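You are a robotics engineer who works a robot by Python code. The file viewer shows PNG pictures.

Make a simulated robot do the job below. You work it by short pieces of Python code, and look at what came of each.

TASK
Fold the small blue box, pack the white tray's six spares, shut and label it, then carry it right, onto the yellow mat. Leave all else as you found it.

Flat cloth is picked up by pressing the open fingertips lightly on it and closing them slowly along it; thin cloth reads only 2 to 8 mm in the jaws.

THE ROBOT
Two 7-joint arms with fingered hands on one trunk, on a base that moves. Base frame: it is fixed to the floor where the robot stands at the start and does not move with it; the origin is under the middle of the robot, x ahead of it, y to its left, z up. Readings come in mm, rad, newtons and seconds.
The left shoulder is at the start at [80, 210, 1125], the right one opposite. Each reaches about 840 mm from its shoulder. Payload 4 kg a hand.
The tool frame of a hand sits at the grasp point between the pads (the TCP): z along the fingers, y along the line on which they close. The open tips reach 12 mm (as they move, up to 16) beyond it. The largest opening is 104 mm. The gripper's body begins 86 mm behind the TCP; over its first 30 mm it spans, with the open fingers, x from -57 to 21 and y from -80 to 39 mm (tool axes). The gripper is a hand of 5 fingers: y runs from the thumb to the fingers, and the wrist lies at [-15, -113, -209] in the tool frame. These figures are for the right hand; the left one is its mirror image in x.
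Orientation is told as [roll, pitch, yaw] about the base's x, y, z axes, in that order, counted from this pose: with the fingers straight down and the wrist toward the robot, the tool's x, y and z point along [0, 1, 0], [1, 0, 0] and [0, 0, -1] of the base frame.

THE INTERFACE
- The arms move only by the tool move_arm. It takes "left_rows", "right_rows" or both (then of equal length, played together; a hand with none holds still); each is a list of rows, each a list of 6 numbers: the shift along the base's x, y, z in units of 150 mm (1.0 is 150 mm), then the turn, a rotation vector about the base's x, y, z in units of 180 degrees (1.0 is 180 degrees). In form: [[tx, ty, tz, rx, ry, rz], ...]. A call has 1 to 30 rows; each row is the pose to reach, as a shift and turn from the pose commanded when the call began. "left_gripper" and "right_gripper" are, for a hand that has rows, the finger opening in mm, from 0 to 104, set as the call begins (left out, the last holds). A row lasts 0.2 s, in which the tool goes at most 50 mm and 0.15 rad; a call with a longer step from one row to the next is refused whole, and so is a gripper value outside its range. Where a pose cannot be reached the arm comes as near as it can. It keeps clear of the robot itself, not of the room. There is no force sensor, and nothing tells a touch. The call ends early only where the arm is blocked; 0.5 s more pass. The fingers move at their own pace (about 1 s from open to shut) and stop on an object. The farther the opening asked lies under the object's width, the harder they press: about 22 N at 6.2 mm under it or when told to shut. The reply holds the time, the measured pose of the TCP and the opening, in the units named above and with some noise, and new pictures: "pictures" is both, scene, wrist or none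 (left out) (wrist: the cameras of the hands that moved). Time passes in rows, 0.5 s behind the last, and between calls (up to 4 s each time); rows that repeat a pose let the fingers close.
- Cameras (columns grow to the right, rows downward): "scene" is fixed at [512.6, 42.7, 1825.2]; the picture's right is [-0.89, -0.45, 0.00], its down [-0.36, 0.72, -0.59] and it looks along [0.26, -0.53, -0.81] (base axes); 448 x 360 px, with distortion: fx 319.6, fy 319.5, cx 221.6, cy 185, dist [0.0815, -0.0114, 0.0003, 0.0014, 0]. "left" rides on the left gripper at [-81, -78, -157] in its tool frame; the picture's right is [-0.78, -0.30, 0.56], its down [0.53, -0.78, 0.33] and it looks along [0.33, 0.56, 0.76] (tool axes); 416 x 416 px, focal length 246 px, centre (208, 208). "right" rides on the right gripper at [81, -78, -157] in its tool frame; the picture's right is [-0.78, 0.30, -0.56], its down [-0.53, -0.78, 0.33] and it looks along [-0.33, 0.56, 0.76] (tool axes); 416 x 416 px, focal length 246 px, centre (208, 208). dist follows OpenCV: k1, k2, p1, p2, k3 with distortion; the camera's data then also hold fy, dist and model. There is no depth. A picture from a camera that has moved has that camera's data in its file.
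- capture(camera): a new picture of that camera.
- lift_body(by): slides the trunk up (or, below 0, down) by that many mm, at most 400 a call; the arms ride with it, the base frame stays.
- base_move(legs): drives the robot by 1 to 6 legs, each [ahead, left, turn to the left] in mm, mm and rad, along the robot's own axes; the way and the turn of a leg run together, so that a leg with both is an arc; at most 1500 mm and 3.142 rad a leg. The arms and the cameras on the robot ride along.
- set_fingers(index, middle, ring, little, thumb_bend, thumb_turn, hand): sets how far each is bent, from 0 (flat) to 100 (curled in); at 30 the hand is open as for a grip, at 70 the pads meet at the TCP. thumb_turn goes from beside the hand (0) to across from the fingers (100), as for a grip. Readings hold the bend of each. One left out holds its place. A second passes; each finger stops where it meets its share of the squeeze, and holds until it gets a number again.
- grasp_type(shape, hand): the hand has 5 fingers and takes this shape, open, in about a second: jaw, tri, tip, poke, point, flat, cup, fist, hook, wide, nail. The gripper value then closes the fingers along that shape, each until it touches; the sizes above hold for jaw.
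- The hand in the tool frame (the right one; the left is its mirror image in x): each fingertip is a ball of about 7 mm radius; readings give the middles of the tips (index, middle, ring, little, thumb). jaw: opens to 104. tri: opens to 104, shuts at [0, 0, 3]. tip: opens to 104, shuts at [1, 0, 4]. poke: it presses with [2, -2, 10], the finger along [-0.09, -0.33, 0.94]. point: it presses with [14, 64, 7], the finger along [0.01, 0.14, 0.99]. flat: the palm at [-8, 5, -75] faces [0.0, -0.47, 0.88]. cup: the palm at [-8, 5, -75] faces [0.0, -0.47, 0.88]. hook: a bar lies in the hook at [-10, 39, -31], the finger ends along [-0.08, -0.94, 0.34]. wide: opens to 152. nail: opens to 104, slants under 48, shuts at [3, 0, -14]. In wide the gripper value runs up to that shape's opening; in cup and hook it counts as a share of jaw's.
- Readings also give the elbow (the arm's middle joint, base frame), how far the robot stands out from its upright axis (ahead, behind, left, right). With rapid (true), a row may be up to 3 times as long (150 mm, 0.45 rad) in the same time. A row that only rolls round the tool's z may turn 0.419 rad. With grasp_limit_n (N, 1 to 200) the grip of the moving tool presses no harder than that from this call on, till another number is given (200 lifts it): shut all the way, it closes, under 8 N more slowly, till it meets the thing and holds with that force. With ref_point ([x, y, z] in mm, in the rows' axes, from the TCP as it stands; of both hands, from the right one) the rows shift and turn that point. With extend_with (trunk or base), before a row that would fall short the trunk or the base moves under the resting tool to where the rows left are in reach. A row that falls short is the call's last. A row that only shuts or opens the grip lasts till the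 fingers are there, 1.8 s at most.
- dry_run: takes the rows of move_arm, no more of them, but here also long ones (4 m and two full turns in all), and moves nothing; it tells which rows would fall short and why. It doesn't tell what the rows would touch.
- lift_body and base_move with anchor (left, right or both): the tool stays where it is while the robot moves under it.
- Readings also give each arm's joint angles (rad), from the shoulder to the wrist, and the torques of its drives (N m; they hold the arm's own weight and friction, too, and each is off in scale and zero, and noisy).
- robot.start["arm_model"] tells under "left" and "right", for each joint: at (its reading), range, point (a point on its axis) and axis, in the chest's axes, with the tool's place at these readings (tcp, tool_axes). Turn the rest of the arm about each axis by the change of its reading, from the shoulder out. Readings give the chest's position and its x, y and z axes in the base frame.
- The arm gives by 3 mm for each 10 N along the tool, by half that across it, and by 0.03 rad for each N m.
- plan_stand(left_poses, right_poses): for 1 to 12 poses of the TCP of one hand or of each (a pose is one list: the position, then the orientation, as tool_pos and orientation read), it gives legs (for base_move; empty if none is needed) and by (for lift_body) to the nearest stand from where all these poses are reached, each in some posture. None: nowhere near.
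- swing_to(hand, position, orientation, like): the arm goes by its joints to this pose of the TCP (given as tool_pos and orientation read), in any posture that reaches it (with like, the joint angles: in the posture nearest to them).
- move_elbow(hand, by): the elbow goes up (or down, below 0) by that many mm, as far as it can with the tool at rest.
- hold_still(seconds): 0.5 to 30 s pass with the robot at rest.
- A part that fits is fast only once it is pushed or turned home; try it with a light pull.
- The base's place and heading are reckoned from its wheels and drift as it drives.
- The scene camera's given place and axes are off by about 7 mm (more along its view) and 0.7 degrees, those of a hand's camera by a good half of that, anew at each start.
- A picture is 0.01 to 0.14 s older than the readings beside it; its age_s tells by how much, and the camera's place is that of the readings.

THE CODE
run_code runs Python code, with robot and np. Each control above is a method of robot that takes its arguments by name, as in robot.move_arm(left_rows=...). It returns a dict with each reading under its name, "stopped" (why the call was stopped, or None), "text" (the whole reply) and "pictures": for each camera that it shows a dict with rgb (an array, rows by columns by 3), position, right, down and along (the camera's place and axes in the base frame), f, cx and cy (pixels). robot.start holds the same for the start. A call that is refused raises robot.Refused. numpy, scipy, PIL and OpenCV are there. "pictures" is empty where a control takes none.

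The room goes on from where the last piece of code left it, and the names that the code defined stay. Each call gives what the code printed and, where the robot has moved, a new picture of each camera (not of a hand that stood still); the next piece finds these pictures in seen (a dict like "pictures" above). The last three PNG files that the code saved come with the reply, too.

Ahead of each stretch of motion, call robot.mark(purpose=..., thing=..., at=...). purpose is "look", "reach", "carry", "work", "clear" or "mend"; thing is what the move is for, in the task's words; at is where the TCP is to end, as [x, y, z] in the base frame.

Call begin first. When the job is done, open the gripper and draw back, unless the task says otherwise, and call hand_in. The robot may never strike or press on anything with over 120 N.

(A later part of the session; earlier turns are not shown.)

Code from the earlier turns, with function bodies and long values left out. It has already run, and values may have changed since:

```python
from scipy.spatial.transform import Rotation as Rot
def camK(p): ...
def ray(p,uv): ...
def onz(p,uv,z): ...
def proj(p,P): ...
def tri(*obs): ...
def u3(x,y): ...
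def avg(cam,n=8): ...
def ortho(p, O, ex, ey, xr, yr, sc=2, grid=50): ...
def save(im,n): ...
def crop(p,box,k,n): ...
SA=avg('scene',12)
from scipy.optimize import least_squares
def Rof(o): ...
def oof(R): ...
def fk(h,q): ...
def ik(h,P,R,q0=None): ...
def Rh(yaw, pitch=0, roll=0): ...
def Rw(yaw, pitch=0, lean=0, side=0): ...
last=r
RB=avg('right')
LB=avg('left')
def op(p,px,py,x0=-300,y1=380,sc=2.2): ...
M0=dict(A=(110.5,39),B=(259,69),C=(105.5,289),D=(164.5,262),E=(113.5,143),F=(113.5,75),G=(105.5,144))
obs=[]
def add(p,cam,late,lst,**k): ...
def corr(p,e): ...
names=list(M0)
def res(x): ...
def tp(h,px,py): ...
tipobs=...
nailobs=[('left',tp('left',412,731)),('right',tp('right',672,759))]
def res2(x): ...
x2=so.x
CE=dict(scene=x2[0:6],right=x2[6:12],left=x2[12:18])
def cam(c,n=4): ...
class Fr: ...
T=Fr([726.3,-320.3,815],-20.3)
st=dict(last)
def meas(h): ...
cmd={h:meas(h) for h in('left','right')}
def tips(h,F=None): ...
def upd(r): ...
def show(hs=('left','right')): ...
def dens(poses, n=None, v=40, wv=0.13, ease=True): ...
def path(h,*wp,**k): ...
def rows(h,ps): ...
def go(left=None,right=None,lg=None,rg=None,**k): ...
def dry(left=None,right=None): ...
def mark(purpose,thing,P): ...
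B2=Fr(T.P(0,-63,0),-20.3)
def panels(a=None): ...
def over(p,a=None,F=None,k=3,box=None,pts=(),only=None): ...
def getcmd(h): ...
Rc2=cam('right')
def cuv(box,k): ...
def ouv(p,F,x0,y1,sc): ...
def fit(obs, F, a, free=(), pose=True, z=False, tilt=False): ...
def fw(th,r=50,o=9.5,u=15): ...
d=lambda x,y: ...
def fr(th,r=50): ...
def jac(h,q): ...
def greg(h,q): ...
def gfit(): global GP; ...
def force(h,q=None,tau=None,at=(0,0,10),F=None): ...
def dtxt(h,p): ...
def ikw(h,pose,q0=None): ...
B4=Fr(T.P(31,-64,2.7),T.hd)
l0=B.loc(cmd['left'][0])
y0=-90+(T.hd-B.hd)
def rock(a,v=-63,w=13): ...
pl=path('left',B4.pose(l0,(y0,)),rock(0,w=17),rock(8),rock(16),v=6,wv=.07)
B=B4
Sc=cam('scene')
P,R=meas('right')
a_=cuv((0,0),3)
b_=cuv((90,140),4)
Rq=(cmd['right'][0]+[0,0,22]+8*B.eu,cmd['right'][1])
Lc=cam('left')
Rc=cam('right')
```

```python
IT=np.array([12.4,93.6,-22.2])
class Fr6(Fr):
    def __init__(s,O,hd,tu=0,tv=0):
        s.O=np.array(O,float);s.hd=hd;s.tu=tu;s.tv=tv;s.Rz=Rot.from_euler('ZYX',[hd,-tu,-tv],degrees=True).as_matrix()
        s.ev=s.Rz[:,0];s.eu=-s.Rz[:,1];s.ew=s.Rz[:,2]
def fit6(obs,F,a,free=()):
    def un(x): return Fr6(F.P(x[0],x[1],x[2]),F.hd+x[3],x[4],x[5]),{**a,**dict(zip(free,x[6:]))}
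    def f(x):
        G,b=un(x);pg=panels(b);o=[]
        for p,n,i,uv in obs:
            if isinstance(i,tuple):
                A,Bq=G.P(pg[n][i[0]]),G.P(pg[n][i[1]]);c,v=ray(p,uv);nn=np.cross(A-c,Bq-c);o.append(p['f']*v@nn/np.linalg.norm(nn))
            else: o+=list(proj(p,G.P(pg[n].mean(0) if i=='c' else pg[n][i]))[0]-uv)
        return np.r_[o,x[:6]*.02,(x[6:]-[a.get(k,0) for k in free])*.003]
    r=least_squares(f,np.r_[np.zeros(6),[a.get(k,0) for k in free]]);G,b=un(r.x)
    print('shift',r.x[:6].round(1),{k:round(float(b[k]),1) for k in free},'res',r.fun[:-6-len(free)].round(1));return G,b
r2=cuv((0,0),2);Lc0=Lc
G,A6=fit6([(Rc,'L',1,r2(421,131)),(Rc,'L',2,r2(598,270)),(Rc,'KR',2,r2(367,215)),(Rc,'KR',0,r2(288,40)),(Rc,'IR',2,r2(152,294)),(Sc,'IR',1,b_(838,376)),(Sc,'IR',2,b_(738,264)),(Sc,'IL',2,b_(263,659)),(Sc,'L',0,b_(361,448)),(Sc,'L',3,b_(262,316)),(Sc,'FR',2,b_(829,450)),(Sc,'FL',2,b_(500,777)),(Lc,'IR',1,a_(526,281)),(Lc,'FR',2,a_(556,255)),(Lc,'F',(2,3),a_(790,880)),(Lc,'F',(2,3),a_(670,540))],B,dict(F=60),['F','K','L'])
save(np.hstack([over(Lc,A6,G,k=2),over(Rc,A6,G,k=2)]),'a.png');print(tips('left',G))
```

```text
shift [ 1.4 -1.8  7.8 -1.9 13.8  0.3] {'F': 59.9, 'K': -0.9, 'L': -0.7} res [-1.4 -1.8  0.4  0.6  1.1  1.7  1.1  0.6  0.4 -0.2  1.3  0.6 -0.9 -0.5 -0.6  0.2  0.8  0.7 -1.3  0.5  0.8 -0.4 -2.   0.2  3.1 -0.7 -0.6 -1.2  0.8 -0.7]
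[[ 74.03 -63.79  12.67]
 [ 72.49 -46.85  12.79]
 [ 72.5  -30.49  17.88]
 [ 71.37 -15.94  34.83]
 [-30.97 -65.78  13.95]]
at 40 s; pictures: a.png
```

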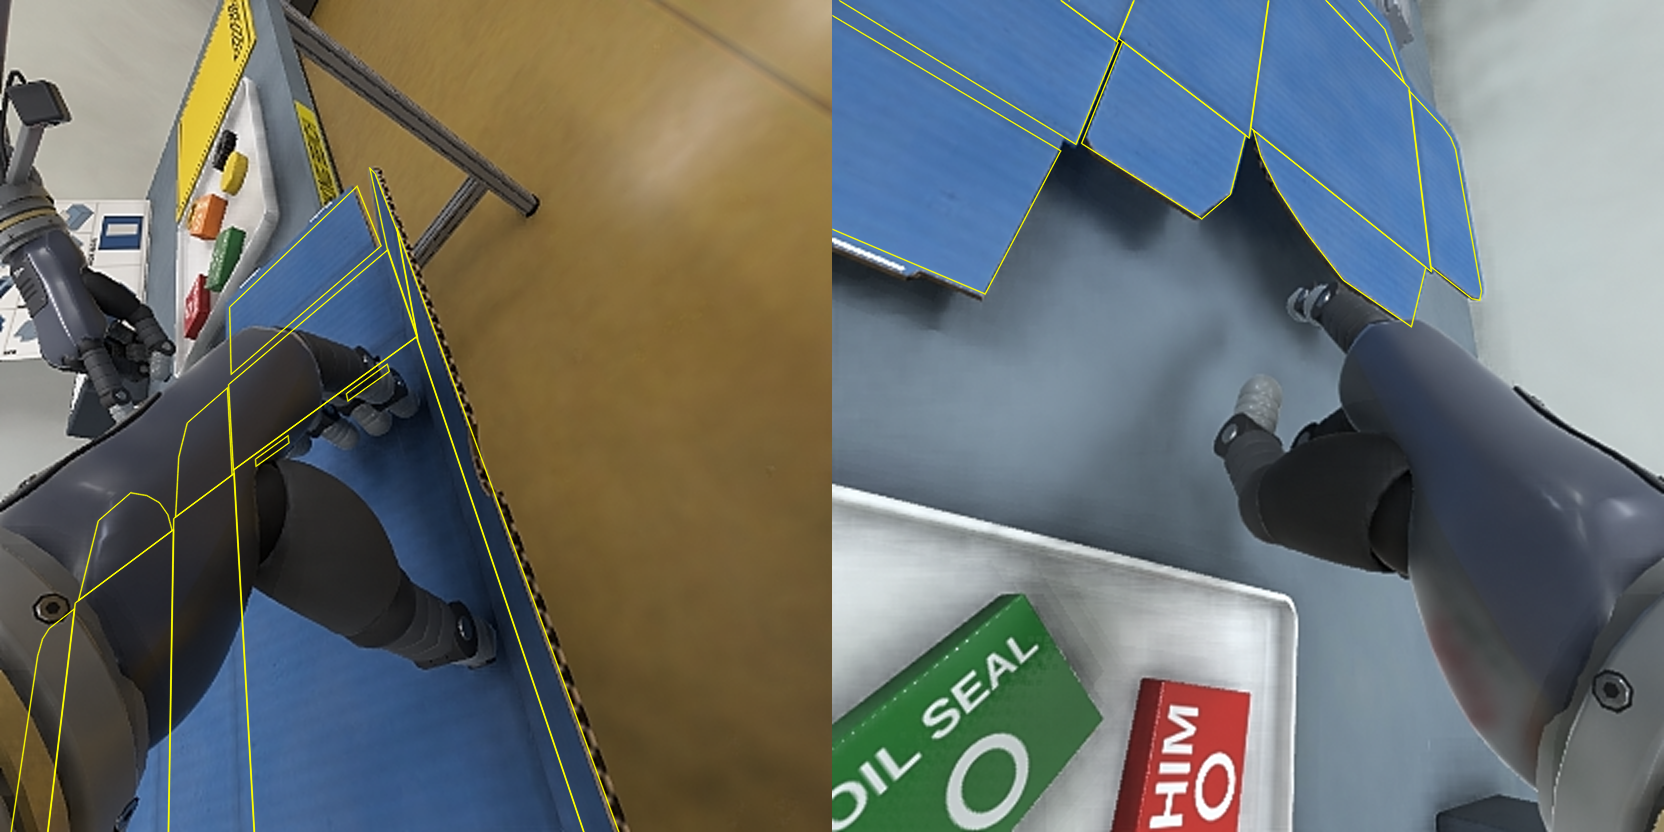

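```python
B=Fr(B4.P(1.4,0,0),B4.hd-1.9)
pr=path('right',B.pose((180,190,24),(78,2,12),IT),B.pose((140,192,14),(82,4,9),IT),B.pose((92,190,12),(84,4,8),IT),v=24)
Lp=B.pose((-20,2,3),(-90,0,4))
pl=[cmd['left']]*len(pr)+path('left',B.pose((18,-58,26),(-89,0,15)),B.pose((-15,-2,40),(-90,0,12)),B.pose((-20,2,17),(-90,0,5)),Lp,v=[9,24,9,7])
t=dtxt('right',pr);print(t,dtxt('left',pl));assert 'every' in t
mark('reach','small blue box',pr[-1][0])
go(pl,pr);show()
Lc=cam('left');Rc=cam('right');Sc=cam('scene')
A=dict(F=60,K=25)
save(np.hstack([over(Lc,A,k=2),over(Rc,A,k=2)]),'a.png');save(over(Sc,A,k=4,box=(90,140,330,340)),'b.png')
```

```text
every row is in reach every row is in reach
t 43.8 stopped None
left tcp [-19.3   2.9  15.1] err [ 0.7  0.9 12.1] rot [-0.6 -0.2 -0.3] gap 87.9 bend [35.0, 36.0, 35.0, 36.0, 36.0, 98.0]
  tips [[33.5, -3.1, 11.1], [31.5, 14.3, 13.3], [33.6, 30.0, 17.7], [33.4, 43.9, 35.2], [-73.2, 3.2, 11.9]]
  q [-0.143, 0.532, -0.183, 1.356, 0.702, -1.592, -1.21] tau [0.44, 1.84, -1.08, -1.54, -1.78, -0.03, -0.16]
right tcp [186.6 191.8  -2.8] err [-1.1 -2.8  0.3] rot [ 0.3  0.1 -0.4] gap 50.6 bend [0.0, 100.0, 100.0, 99.0, 99.0, 87.0]
  tips [[88.6, 188.7, 14.9], [191.8, 193.0, 55.1], [194.4, 206.7, 64.1], [196.1, 219.1, 68.0], [152.5, 173.9, 20.0]]
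  q [0.305, 1.126, -0.545, 0.346, 1.103, -1.325, -1.707] tau [0.1, 18.47, 1.11, 3.06, 1.18, 0.02, 0.14]
at 44 s; pictures: scene, right, left, a.png, b.png
```

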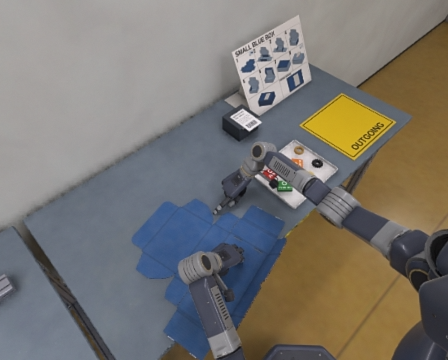

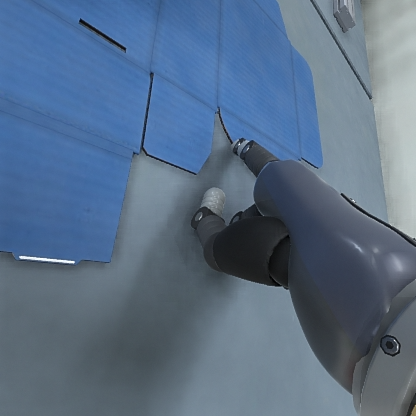

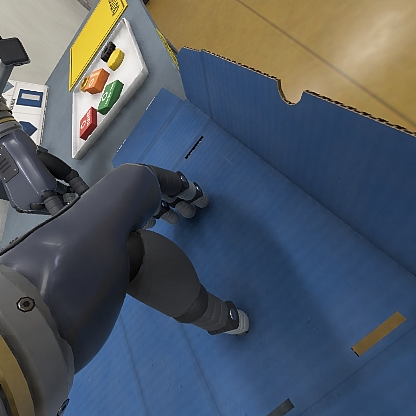

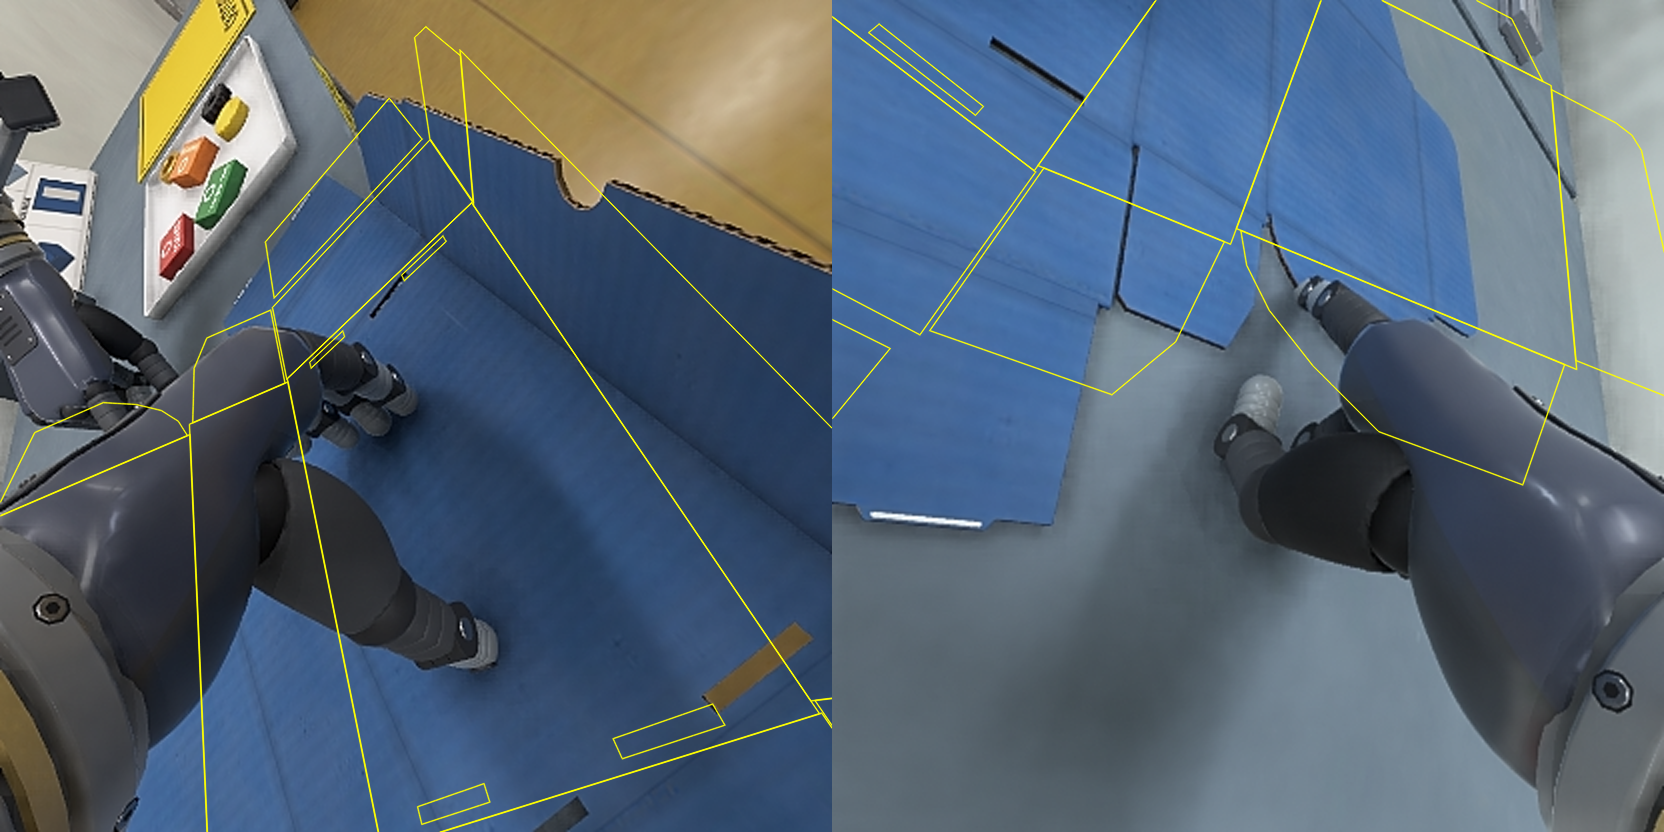

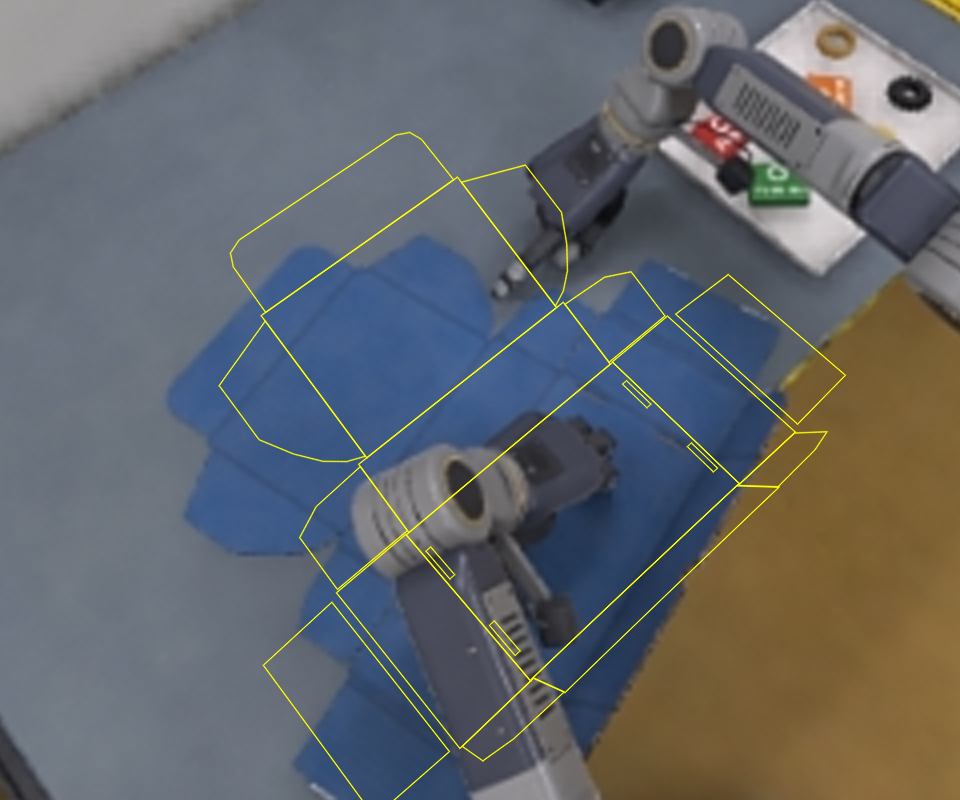

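```python
c=cuv((0,0),2);d=lambda x,y:c(x-832,y)
B,A=fit([(Lc,'slotL-1','c',c(756,668)),(Lc,'IR',1,c(326,176)),(Lc,'F',(2,3),c(500,136)),(Lc,'F',(2,3),c(800,257)),(Lc,'F',(0,1),c(700,452)),(Rc,'L',1,d(1269,214)),(Rc,'IR',2,d(1053,523)),(Rc,'KR',0,d(1137,146)),(Rc,'KR',2,d(1224,346)),(Sc,'IL',2,b_(293,763)),(Sc,'IR',2,b_(650,260)),(Sc,'LL',5,b_(184,516))],B,dict(F=60),['F'])
print(tips('left'),tips('right'));print([B.loc(T.P(u,-105-.008*u,0)).round(1) for u in(-180,0,190)])
save(np.hstack([over(Lc,A,k=2),over(Rc,A,k=2)]),'a.png');save(over(Sc,A,k=4,box=(90,140,330,360)),'b.png')
```

```text
shift [-11.1  -3.9   0.   15.2] T [ 21.2 -67.5   2.7] 13.3 {'F': 59.6} res [ 8.7  5.8 -0.5 -1.1 -0.6  0.4 -3.7 -2.1  2.9  1.6  6.6  0.3  5.3  2.7  6.4  1.3  0.3  0.3 -1.2  0.8  0.3]
[[ 43.2  -10.91  11.08]
 [ 45.81   6.4   13.29]
 [ 52.    20.98  17.71]
 [ 55.4   34.48  35.21]
 [-58.09  23.13  11.86]] [[146.65 159.69  14.9 ]
 [247.36 136.88  55.1 ]
 [253.47 149.42  64.11]
 [258.34 160.92  68.04]
 [204.48 128.72  20.03]]
[array([-204.1,   11.2,   -2.7]), array([-29.3, -31.6,  -2.7]), array([155.3, -76.8,  -2.7])]
at 44 s; pictures: a.png, b.png
```

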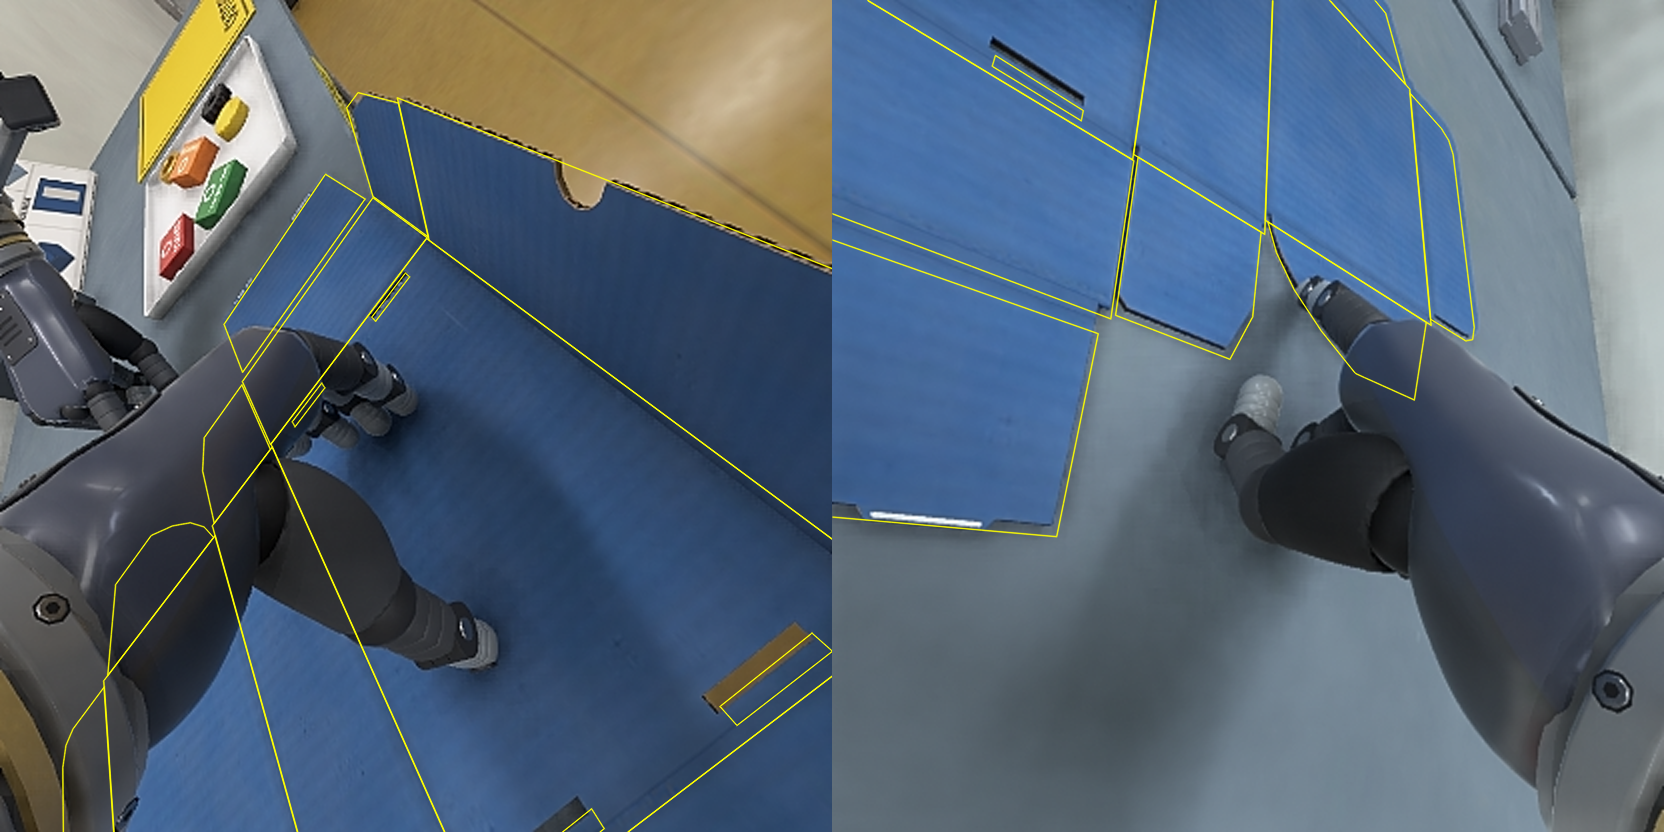

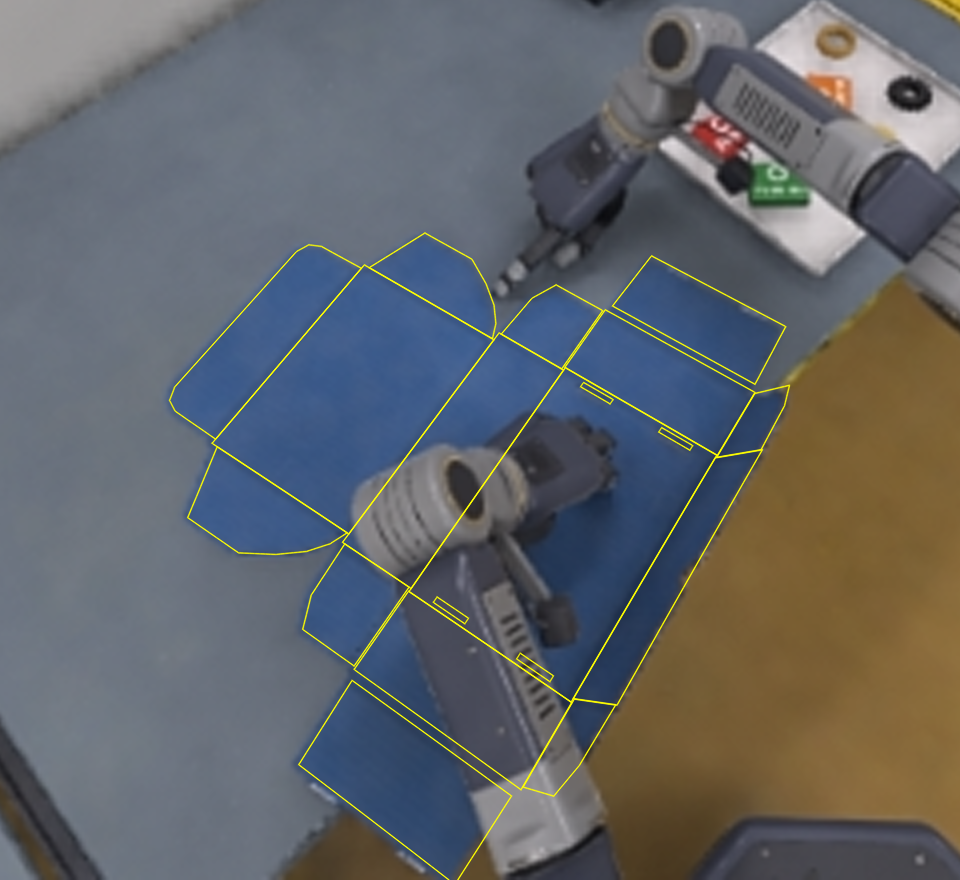

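```python
ob=[(Lc,'slotL-1','c',c(756,668)),(Lc,'IR',1,c(326,176)),(Lc,'F',(2,3),c(500,136)),(Lc,'F',(2,3),c(800,257)),(Lc,'F',(0,1),c(700,452)),(Rc,'L',1,d(1269,214)),(Rc,'IR',2,d(1053,523)),(Rc,'KR',0,d(1137,146)),(Rc,'KR',2,d(1224,346)),(Sc,'IL',2,b_(293,763)),(Sc,'IR',2,b_(650,260)),(Sc,'LL',5,b_(184,516))]
G,A6=fit6(ob,B,dict(F=60),['F'])
save(ortho(Lc,B.O,B.eu,B.ev,(-160,280),(-120,120),3,50),'a.png');save(ortho(Rc,B.O,B.eu,B.ev,(0,300),(-20,360),3,50),'b.png')
print(Lc['position'],meas('left')[0]+meas('left')[1]@[-81,-78,-157],Rc['position'],meas('right')[0]+meas('right')[1]@[81,-78,-157])
```

```text
shift [ 0.6 -0.6  7.6  0.1 -0.  -2. ] {'F': 65.5} res [ 6.3  5.6  0.2 -0.6 -2.2  1.4 -5.9  0.3  0.8  0.4  7.3  2.1  2.6  3.3  6.2  0.9 -1.   0.3 -1.   0.2 -1.2]
[ 608.3  -201.98  984.04] [ 609.73 -203.03  982.57] [ 641.63 -586.84  963.99] [ 639.15 -586.27  963.29]
at 44 s; pictures: a.png, b.png
```

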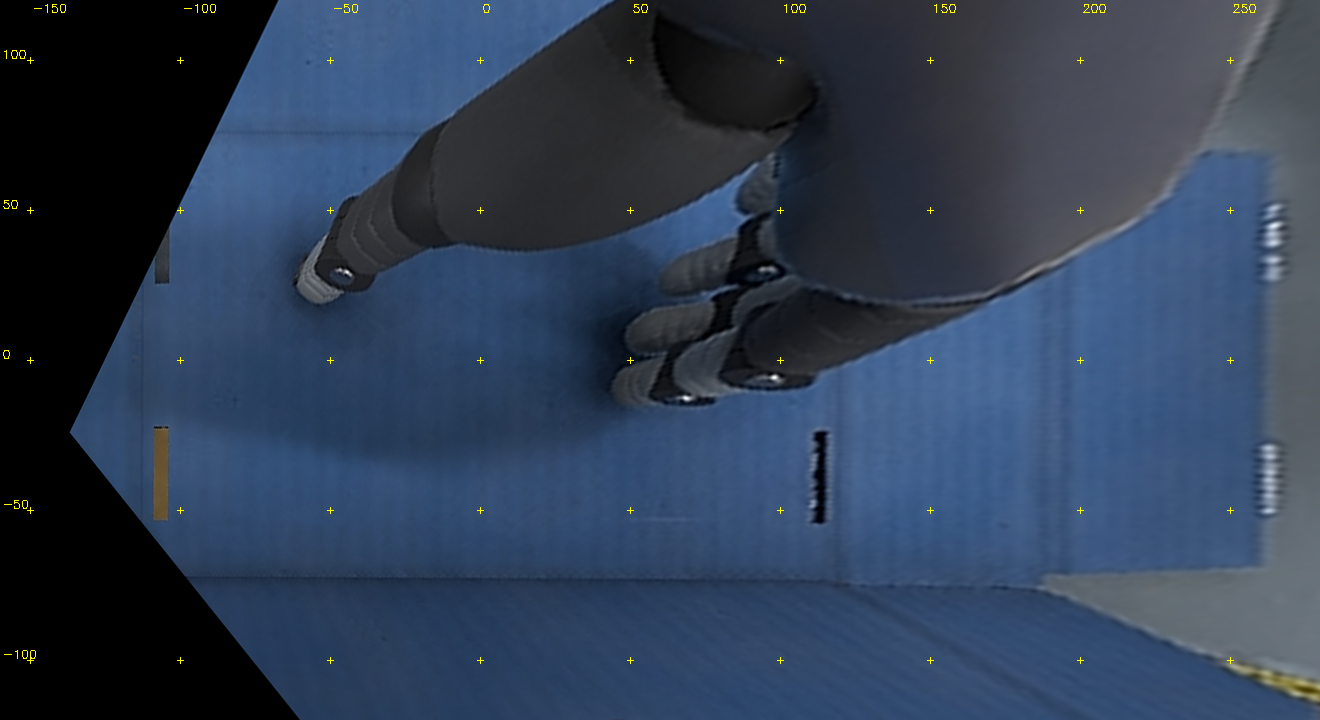

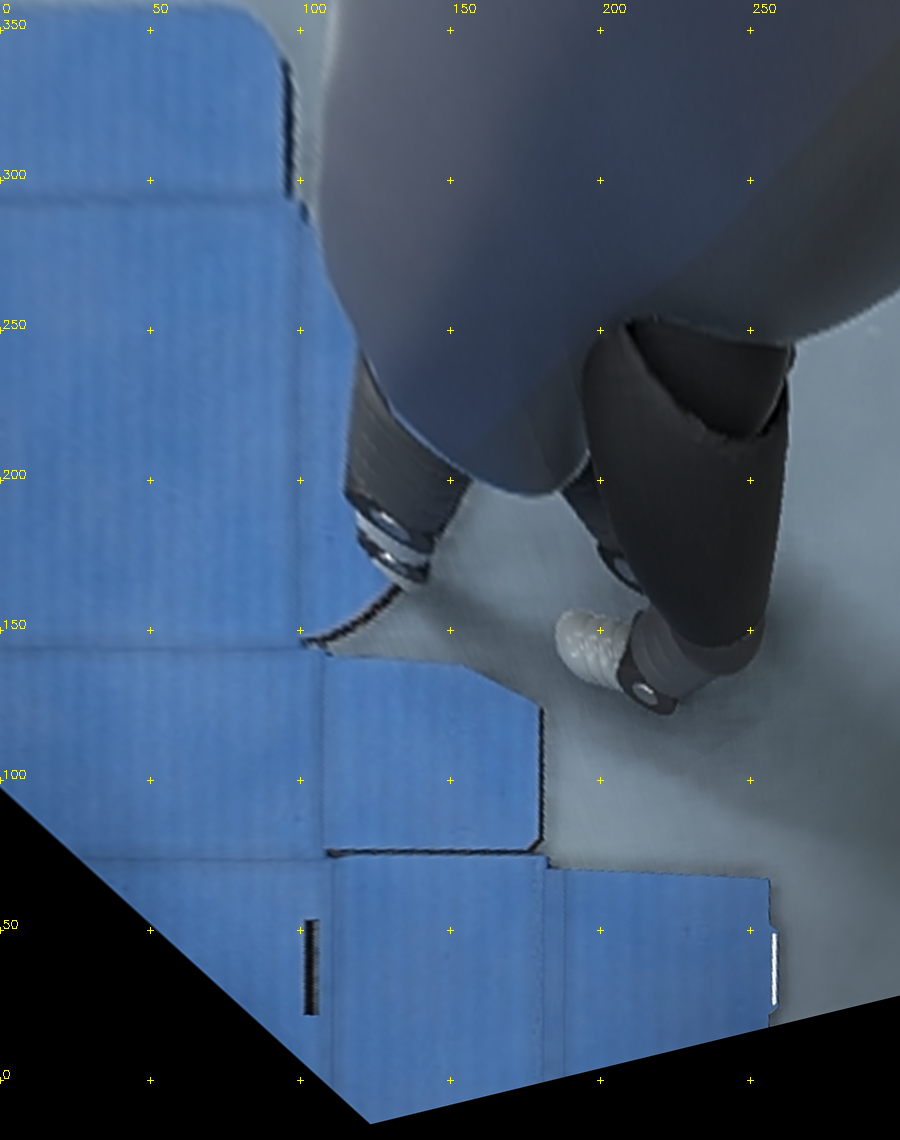

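```python
l=ouv(Lc,B,-160,120,3);r_=ouv(Rc,B,0,360,3);Bo=Fr(B2.O+[0,0,3],B2.hd);r2_=ouv(Rc2,Bo,-100,360,3)
def uncorr(p,e):
    q=dict(p);R2=np.array([p['right'],p['down'],p['along']]);R=Rot.from_rotvec(np.radians(e[3:6])).as_matrix().T@R2
    q['right'],q['down'],q['along']=R;q['position']=np.array(p['position'])-R.T@e[:3];return q
Lr,Rr,Sr,R2r=uncorr(Lc,CE['left']),uncorr(Rc,CE['right']),uncorr(Sc,CE['scene']),uncorr(Rc2,CE['right'])
PG=panels()
def vt(n,i): return PG[n].mean(0) if i=='c' else PG[n][i]
ob2=[(Lr,'left',1,vt('slotL-1','c'),l(161,473)),(Lr,'left',1,vt('slotR-1','c'),l(820,476)),(Lr,'left',1,vt('IR',1),l(1263,567)),(Lr,'left',1,vt('IR',2),l(1270,152)),(Lr,'left',1,vt('base',1),l(838,581)),
(Rr,'right',1,vt('L',1),r_(301,646)),(Rr,'right',1,vt('KR',0),r_(326,852)),(Rr,'right',1,vt('slotR1','c'),r_(311,967)),(Rr,'right',1,vt('IR',2),r_(769,879)),(Rr,'right',1,vt('L',2),r_(299,200)),(Rr,'right',1,vt('SR',2),r_(548,856)),
(Sr,'scene',1,vt('IL',2),b_(293,763)),(Sr,'scene',1,vt('IR',2),b_(650,260)),(Sr,'scene',1,vt('LL',5),b_(184,516)),
(R2r,'right',0,vt('slotR1','c'),r2_(641,819)),(R2r,'right',0,vt('L',1),r2_(667,503)),(R2r,'right',0,vt('IR',2),r2_(1097,782)),(R2r,'right',0,vt('KR',0),r2_(668,710))]
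def res3(x):
    E=dict(scene=x[0:6],right=x[6:12],left=x[12:18]);b=x[21:25];y=x[-3:]
    Fs=[Fr(b[:3],b[3]),Fr([y[0],y[1],b[2]],y[2])]
    o=[(proj(corr(p,E[cm]),Fs[k].P(X))[0]-uv)/.7 for p,cm,k,X,uv in ob2]
    return np.r_[res2(x[:-3]),np.ravel(o)]
so=least_squares(res3,np.r_[x2,B.O[:2],B.hd]);x3=so.x;sd=np.sqrt(np.diag(np.linalg.inv(so.jac.T@so.jac)))
print(x3[:6],x3[6:12],x3[12:18],x3[18:21],x3[21:25],sd[21:25],x3[-3:],B.O,B.hd,np.std(so.fun));print((so.fun[-36:]*.7).round(1))
```

```text
[ 0.09  0.18 -3.62  0.05 -0.38 -0.49] [ 0.95  0.81  0.13 -0.15 -0.28 -0.58] [ 1.37 -0.54 -7.89 -0.04  0.22 -0.21] [ 2.39 -2.04 -0.04] [ 722.28 -322.61  821.93  -26.82] [0.39 0.36 0.56 0.09] [ 654.01 -315.95   -7.36] [ 655.61 -316.78  817.7 ] -7.004915970017892 0.86613818886327
[ 1.1  1.  -0.3 -0.6 -0.1 -0.6  0.4 -0.5  0.4 -1.3 -1.   0.1  0.3  0.5 -0.4  1.9  1.1  0.9 -1.1  1.  -0.1 -0.7 -0.6  1.3 -0.  -0.5 -0.7  0.6 -0.1 -0.6  0.1
 -1.5  1.  -0.   1.1 -0.2]
at 44 s; pictures: none, as the robot has not moved
```

```python
MD={n:np.array(M0[n])+x2[25:39].reshape(-1,2)[i] for i,n in enumerate(names)}
def res4(x):
    E=dict(scene=x[0:6],right=x[6:12],left=x[12:18]);dr=x[18:21];b=x[21:25];y=x[25:28];sc=1+x[28]/100;out=[]
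    Fs=[Fr(b[:3],b[3]),Fr([y[0],y[1],b[2]],y[2])]
    for p,cm,late,n,sx,sy,uv in obs:
        P=Fs[0].P(sx*MD[n][0]*sc,sy*MD[n][1]*sc,0)
        if not late and cm!='scene':
            c0=np.array([222,-140,0]);P=Rot.from_euler('z',dr[2],degrees=True).apply(P-c0)+c0+[dr[0],dr[1],0]
        out+=list((proj(corr(p,E[cm]),P)[0]-uv)/.5)
    for p,cm,k,X,uv in ob2: out+=list((proj(corr(p,E[cm]),Fs[k].P(X*sc))[0]-uv)/.7)
    for h,i,uv in tipobs:
        P=np.array(last[h+'_tool_pos'])+Rof(last[h+'_orientation'])@np.array(last[h+'_fingertips'][i])
        out+=list((proj(corr(LB if h=='left' else RB,E[h]),P)[0]-uv)/.8)
    for h,uv in nailobs:
        dd=x[29:32]*([-1,1,1] if h=='left' else 1)
        P=np.array(last[h+'_tool_pos'])+Rof(last[h+'_orientation'])@(np.array(last[h+'_fingertips'][4])+dd)
        out+=list((proj(corr(LB if h=='left' else RB,E[h]),P)[0]-uv)/.7)
    return np.r_[out,x[0:3]/[4,4,8],x[3:6]/.5,x[6:9]/[2.3,2.3,5],x[9:12]/.3,x[12:15]/[2.3,2.3,5],x[15:18]/.3,dr/[4,4,.5],(b[2]-821.7)/.8,x[28]/2,(x[29:32]-[0,-6,6])/[1.5,6,6]]
so=least_squares(res4,np.r_[x3[:25],x3[-3:],0,0,-6,4]);x4=so.x
print(x4[:6],x4[6:12],x4[12:18],x4[18:21],x4[21:25],x4[25:28],x4[28:],np.std(so.fun))
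CE=dict(scene=x4[0:6],right=x4[6:12],left=x4[12:18]);ZB=x4[23]
B=Fr([x4[25],x4[26],ZB],x4[27])
Lc,Rc,Sc=corr(Lr,CE['left']),corr(Rr,CE['right']),corr(Sr,CE['scene'])
B,A=fit([({'left':Lc,'right':Rc,'scene':Sc}[k],)+o_[1:] for k,o_ in zip(['left']*5+['right']*4+['scene']*3,ob)],B,dict(F=60),['F'])
S0c=corr(SA,CE['scene']);R1c=corr(RB,CE['right'])
print([T.loc(X).round(1) for X in(onz(S0c,u3(563,990),ZB-3),onz(S0c,u3(1234,352),ZB-3),onz(R1c,(13,258),ZB-3),onz(R1c,(160,321),ZB-3))])
print(tips('left'),tips('right'))
```

```text
[-0.26 -0.01 -0.08  0.07 -0.37 -0.38] [ 1.08  0.22  2.24 -0.23 -0.23 -0.46] [-0.7  -1.13 -5.4   0.08 -0.15 -0.08] [ 2.88 -1.   -0.  ] [ 722.64 -323.52  821.29  -26.73] [ 654.62 -317.11   -7.24] [-1.02 -1.15 -8.38  1.69] 0.7688004203759186
shift [-0.8 -0.1 -0.  -0. ] T [ 21.1 -68.6   6.3] 13.1 {'F': 59.5} res [ 3.7  3.4 -1.5 -2.5 -0.2  0.1 -2.8 -1.2  0.1  0.1  4.4  0.6  1.   3.4  3.8 -0.9  1.7 -0.1 -0.6 -1.1  0.8]
[array([-190.7, -105.1,    3.3]), array([1105.3, -111. ,    3.3]), array([ 254.1, -108. ,    3.3]), array([ 491.1, -103.2,    3.3])]
[[ 43.6   -9.68   7.49]
 [ 46.14   7.64   9.7 ]
 [ 52.27  22.25  14.12]
 [ 55.61  35.76  31.63]
 [-57.84  23.94   8.27]] [[146.33 161.36  11.31]
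 [247.14 138.97  51.51]
 [253.19 151.54  60.52]
 [258.01 163.06  64.45]
 [204.29 130.63  16.45]]
at 44 s; pictures: none, as the robot has not moved
```

```python
_pan=panels
def panels(a=None): return {k:v*.99 for k,v in _pan(a).items()}
def turned(F,ang,c=(0,0),sh=(0,0,0)):
    c=F.P(c[0],c[1],0);Rz=Rot.from_euler('z',ang,degrees=True);return Fr(c+Rz.apply(F.O-c)+sh,F.hd+ang)
def carry(pose,F,G): M=G.Rz@F.Rz.T;return (G.O+M@(pose[0]-F.O),M@pose[1])
l1=(cmd['left'][0]+[0,0,9.5],cmd['left'][1]);print(B.loc(l1[0]))
r1=B.pose((148,150,5),(68,9,6),IT);r2_=B.pose((146,141,5),(68,9,6),IT)
Fs=[turned(B,-a_,(0,8)) for a_ in(3,6,9,11.5,13.6)]
pl=[l1,l1,l1]+[carry(l1,B,G) for G in Fs];pr=path('right',r1,n=2)+[r2_]+[carry(r2_,B,G) for G in Fs]
t=dtxt('right',pr);print(t,dtxt('left',pl));assert 'every' in t
mark('mend','small blue box',pr[-1][0])
go(pl,pr);B=Fs[-1];show()
Lc=cam('left');Rc=cam('right');Sc=cam('scene')
save(np.hstack([over(Lc,A,k=2),over(Rc,A,k=2)]),'a.png');save(over(Sc,A,k=4,box=(90,140,330,360)),'b.png')
```

```text
[-6.77  9.05  8.91]
every row is in reach every row is in reach
t 45.9 stopped None
left tcp [-6.5  9.5 11.9] err [0.3 0.5 3. ] rot [-0.4  0.   0.1] gap 89.1 bend [36.0, 34.0, 35.0, 36.0, 36.0, 98.0]
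  tips [[42.4, -8.5, 8.3], [48.7, 6.7, 10.1], [51.6, 22.5, 14.4], [54.9, 36.1, 31.8], [-57.9, 23.9, 8.3]]
  q [-0.133, 0.621, -0.209, 1.232, 0.777, -1.689, -1.405] tau [-0.66, 8.09, -0.34, 3.4, 0.25, -0.61, -0.05]
right tcp [237.2 117.2  -4.8] err [-2.4 -0.3  0. ] rot [ 0.4 -0.2 -0.7] gap 50.7 bend [0.0, 100.0, 100.0, 99.0, 99.0, 87.0]
  tips [[142.7, 144.1, 7.9], [240.2, 120.4, 53.2], [246.3, 133.2, 61.7], [251.4, 144.8, 65.1], [198.5, 111.3, 16.9]]
  q [0.602, 0.796, -0.651, 1.042, 0.92, -1.428, -1.227] tau [0.89, 13.4, 2.55, 2.54, 0.24, 0.12, 0.01]
at 46 s; pictures: scene, right, left, a.png, b.png
```

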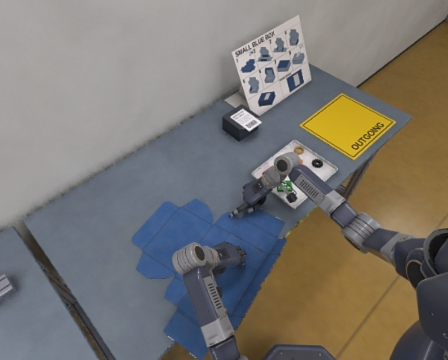

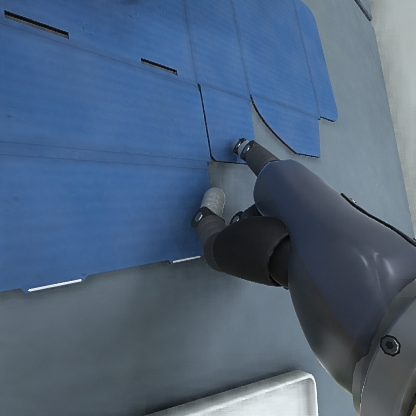

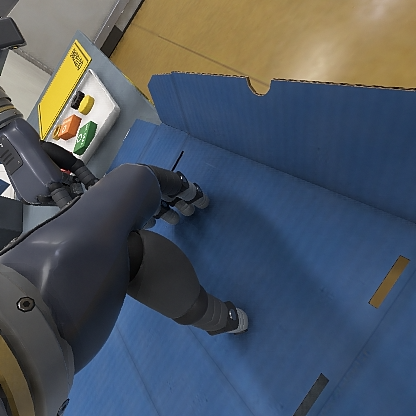

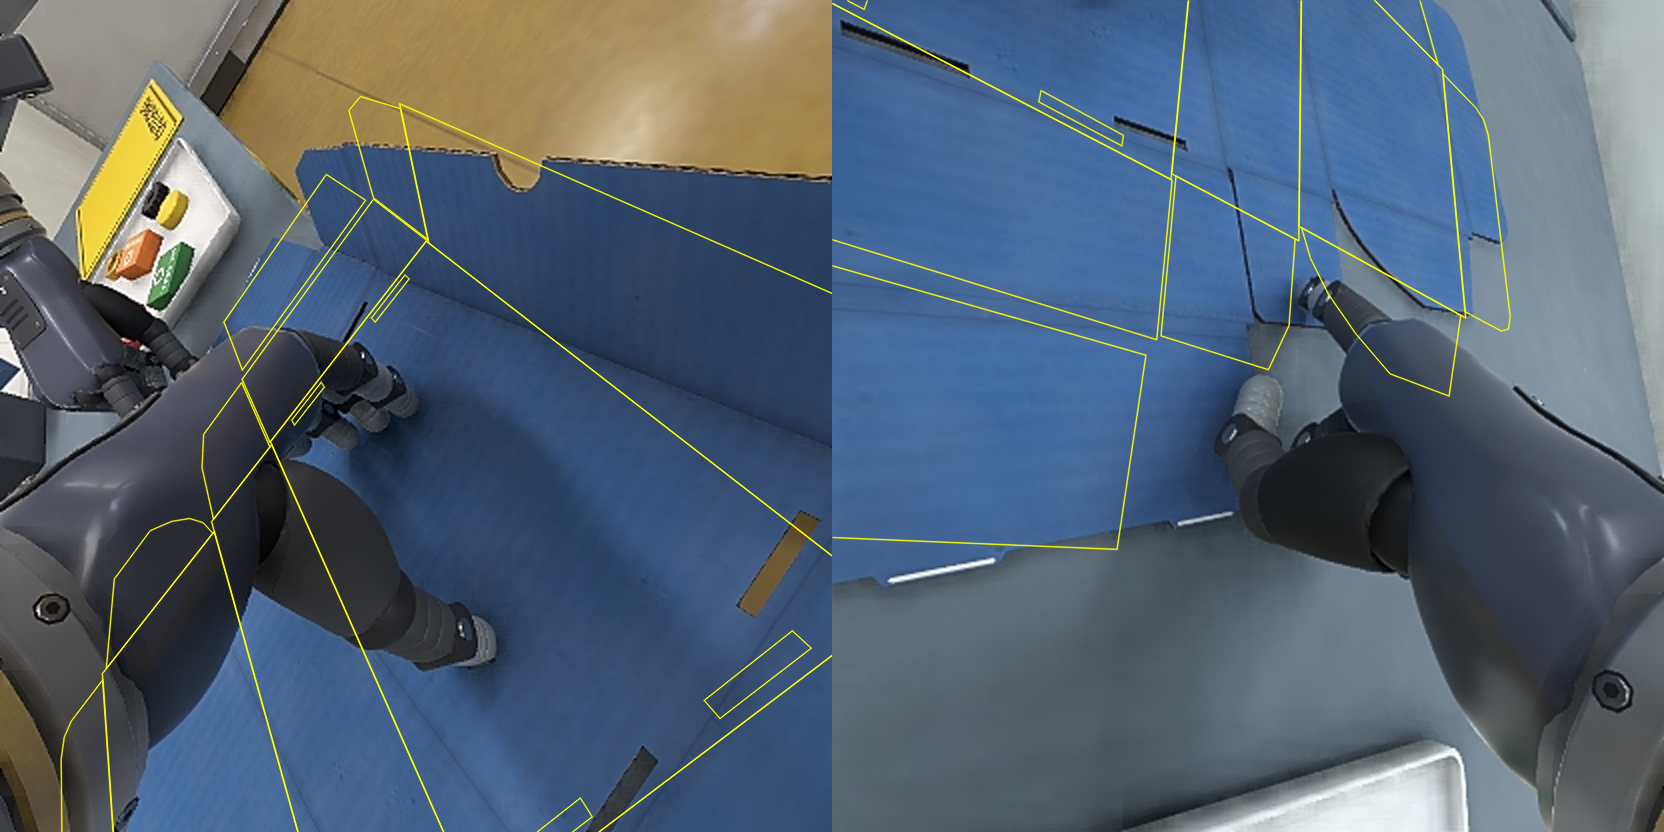

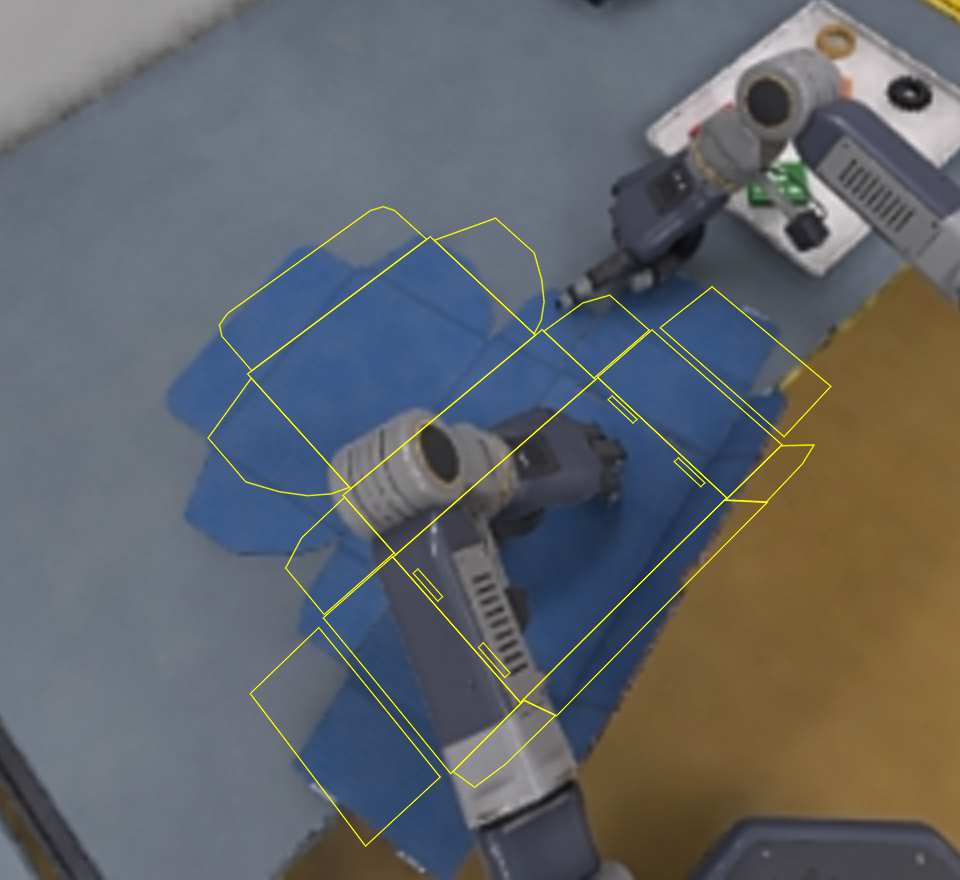

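```python
B=turned(B,13.6,(0,8));print(T.loc(B.O),B.hd-T.hd,st['right_fingertips'])
IT=np.array(st['right_fingertips'][0]);IT=np.array([12,93.5,-23.])
l1=(cmd['left'][0]+[0,0,1.2],cmd['left'][1])
r2_=B.pose((140,-71,13),(80,9,0),IT)
Fs=[turned(B,-a_,(-5,10)) for a_ in(3.5,7,10.5,13.3)]
pr=path('right',B.pose((170,95,22),(58,9,5),IT),B.pose((143,-45,17),(78,9,0),IT),r2_,v=[18,40,16])+[carry(r2_,B,G) for G in Fs]
t=dtxt('right',pr);print(t);assert 'every' in t
mark('mend','small blue box',pr[-1][0])
go([l1],pr);B=Fs[-1];show()
Lc=cam('left');Rc=cam('right');Sc=cam('scene')
save(np.hstack([over(Lc,A,k=2),over(Rc,A,k=2)]),'a.png');save(over(Sc,A,k=4,box=(90,140,330,360)),'b.png')
```

```text
[ 21.12 -68.62   6.29] 13.053683110449155 [[10.6, 95.4, -24.4], [-9.6, -7.9, -56.8], [-24.6, -9.3, -63.8], [-37.5, -9.7, -66.0], [18.3, 30.5, -27.1]]
every row is in reach
t 48.4 stopped None
left tcp [-7.1 10.3 14.4] err [-0.7  0.   4.3] rot [-0.1  0.3 -0.5] gap 87.0 bend [36.0, 38.0, 35.0, 36.0, 36.0, 98.0]
  tips [[41.5, -8.5, 10.8], [43.0, 7.2, 11.1], [51.1, 22.4, 16.6], [54.7, 36.0, 33.9], [-58.4, 25.4, 10.9]]
  q [-0.133, 0.627, -0.211, 1.225, 0.778, -1.7, -1.41] tau [0.07, 9.5, 0.47, 3.78, 0.11, 0.69, -0.09]
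right tcp [237.6 -75.8   5.7] err [1.1 0.1 0.8] rot [ 0.3 -0.3 -1.3] gap 52.8 bend [0.0, 100.0, 100.0, 99.0, 98.0, 87.0]
  tips [[135.3, -70.7, 18.0], [238.8, -66.3, 63.1], [242.1, -51.6, 70.2], [244.7, -39.0, 72.5], [201.5, -87.3, 26.5]]
  q [1.025, 0.374, -0.778, 1.719, 0.81, -1.906, -1.337] tau [-0.65, 6.53, 0.01, 2.01, 1.0, -1.05, -0.04]
at 49 s; pictures: scene, right, a.png, b.png
```

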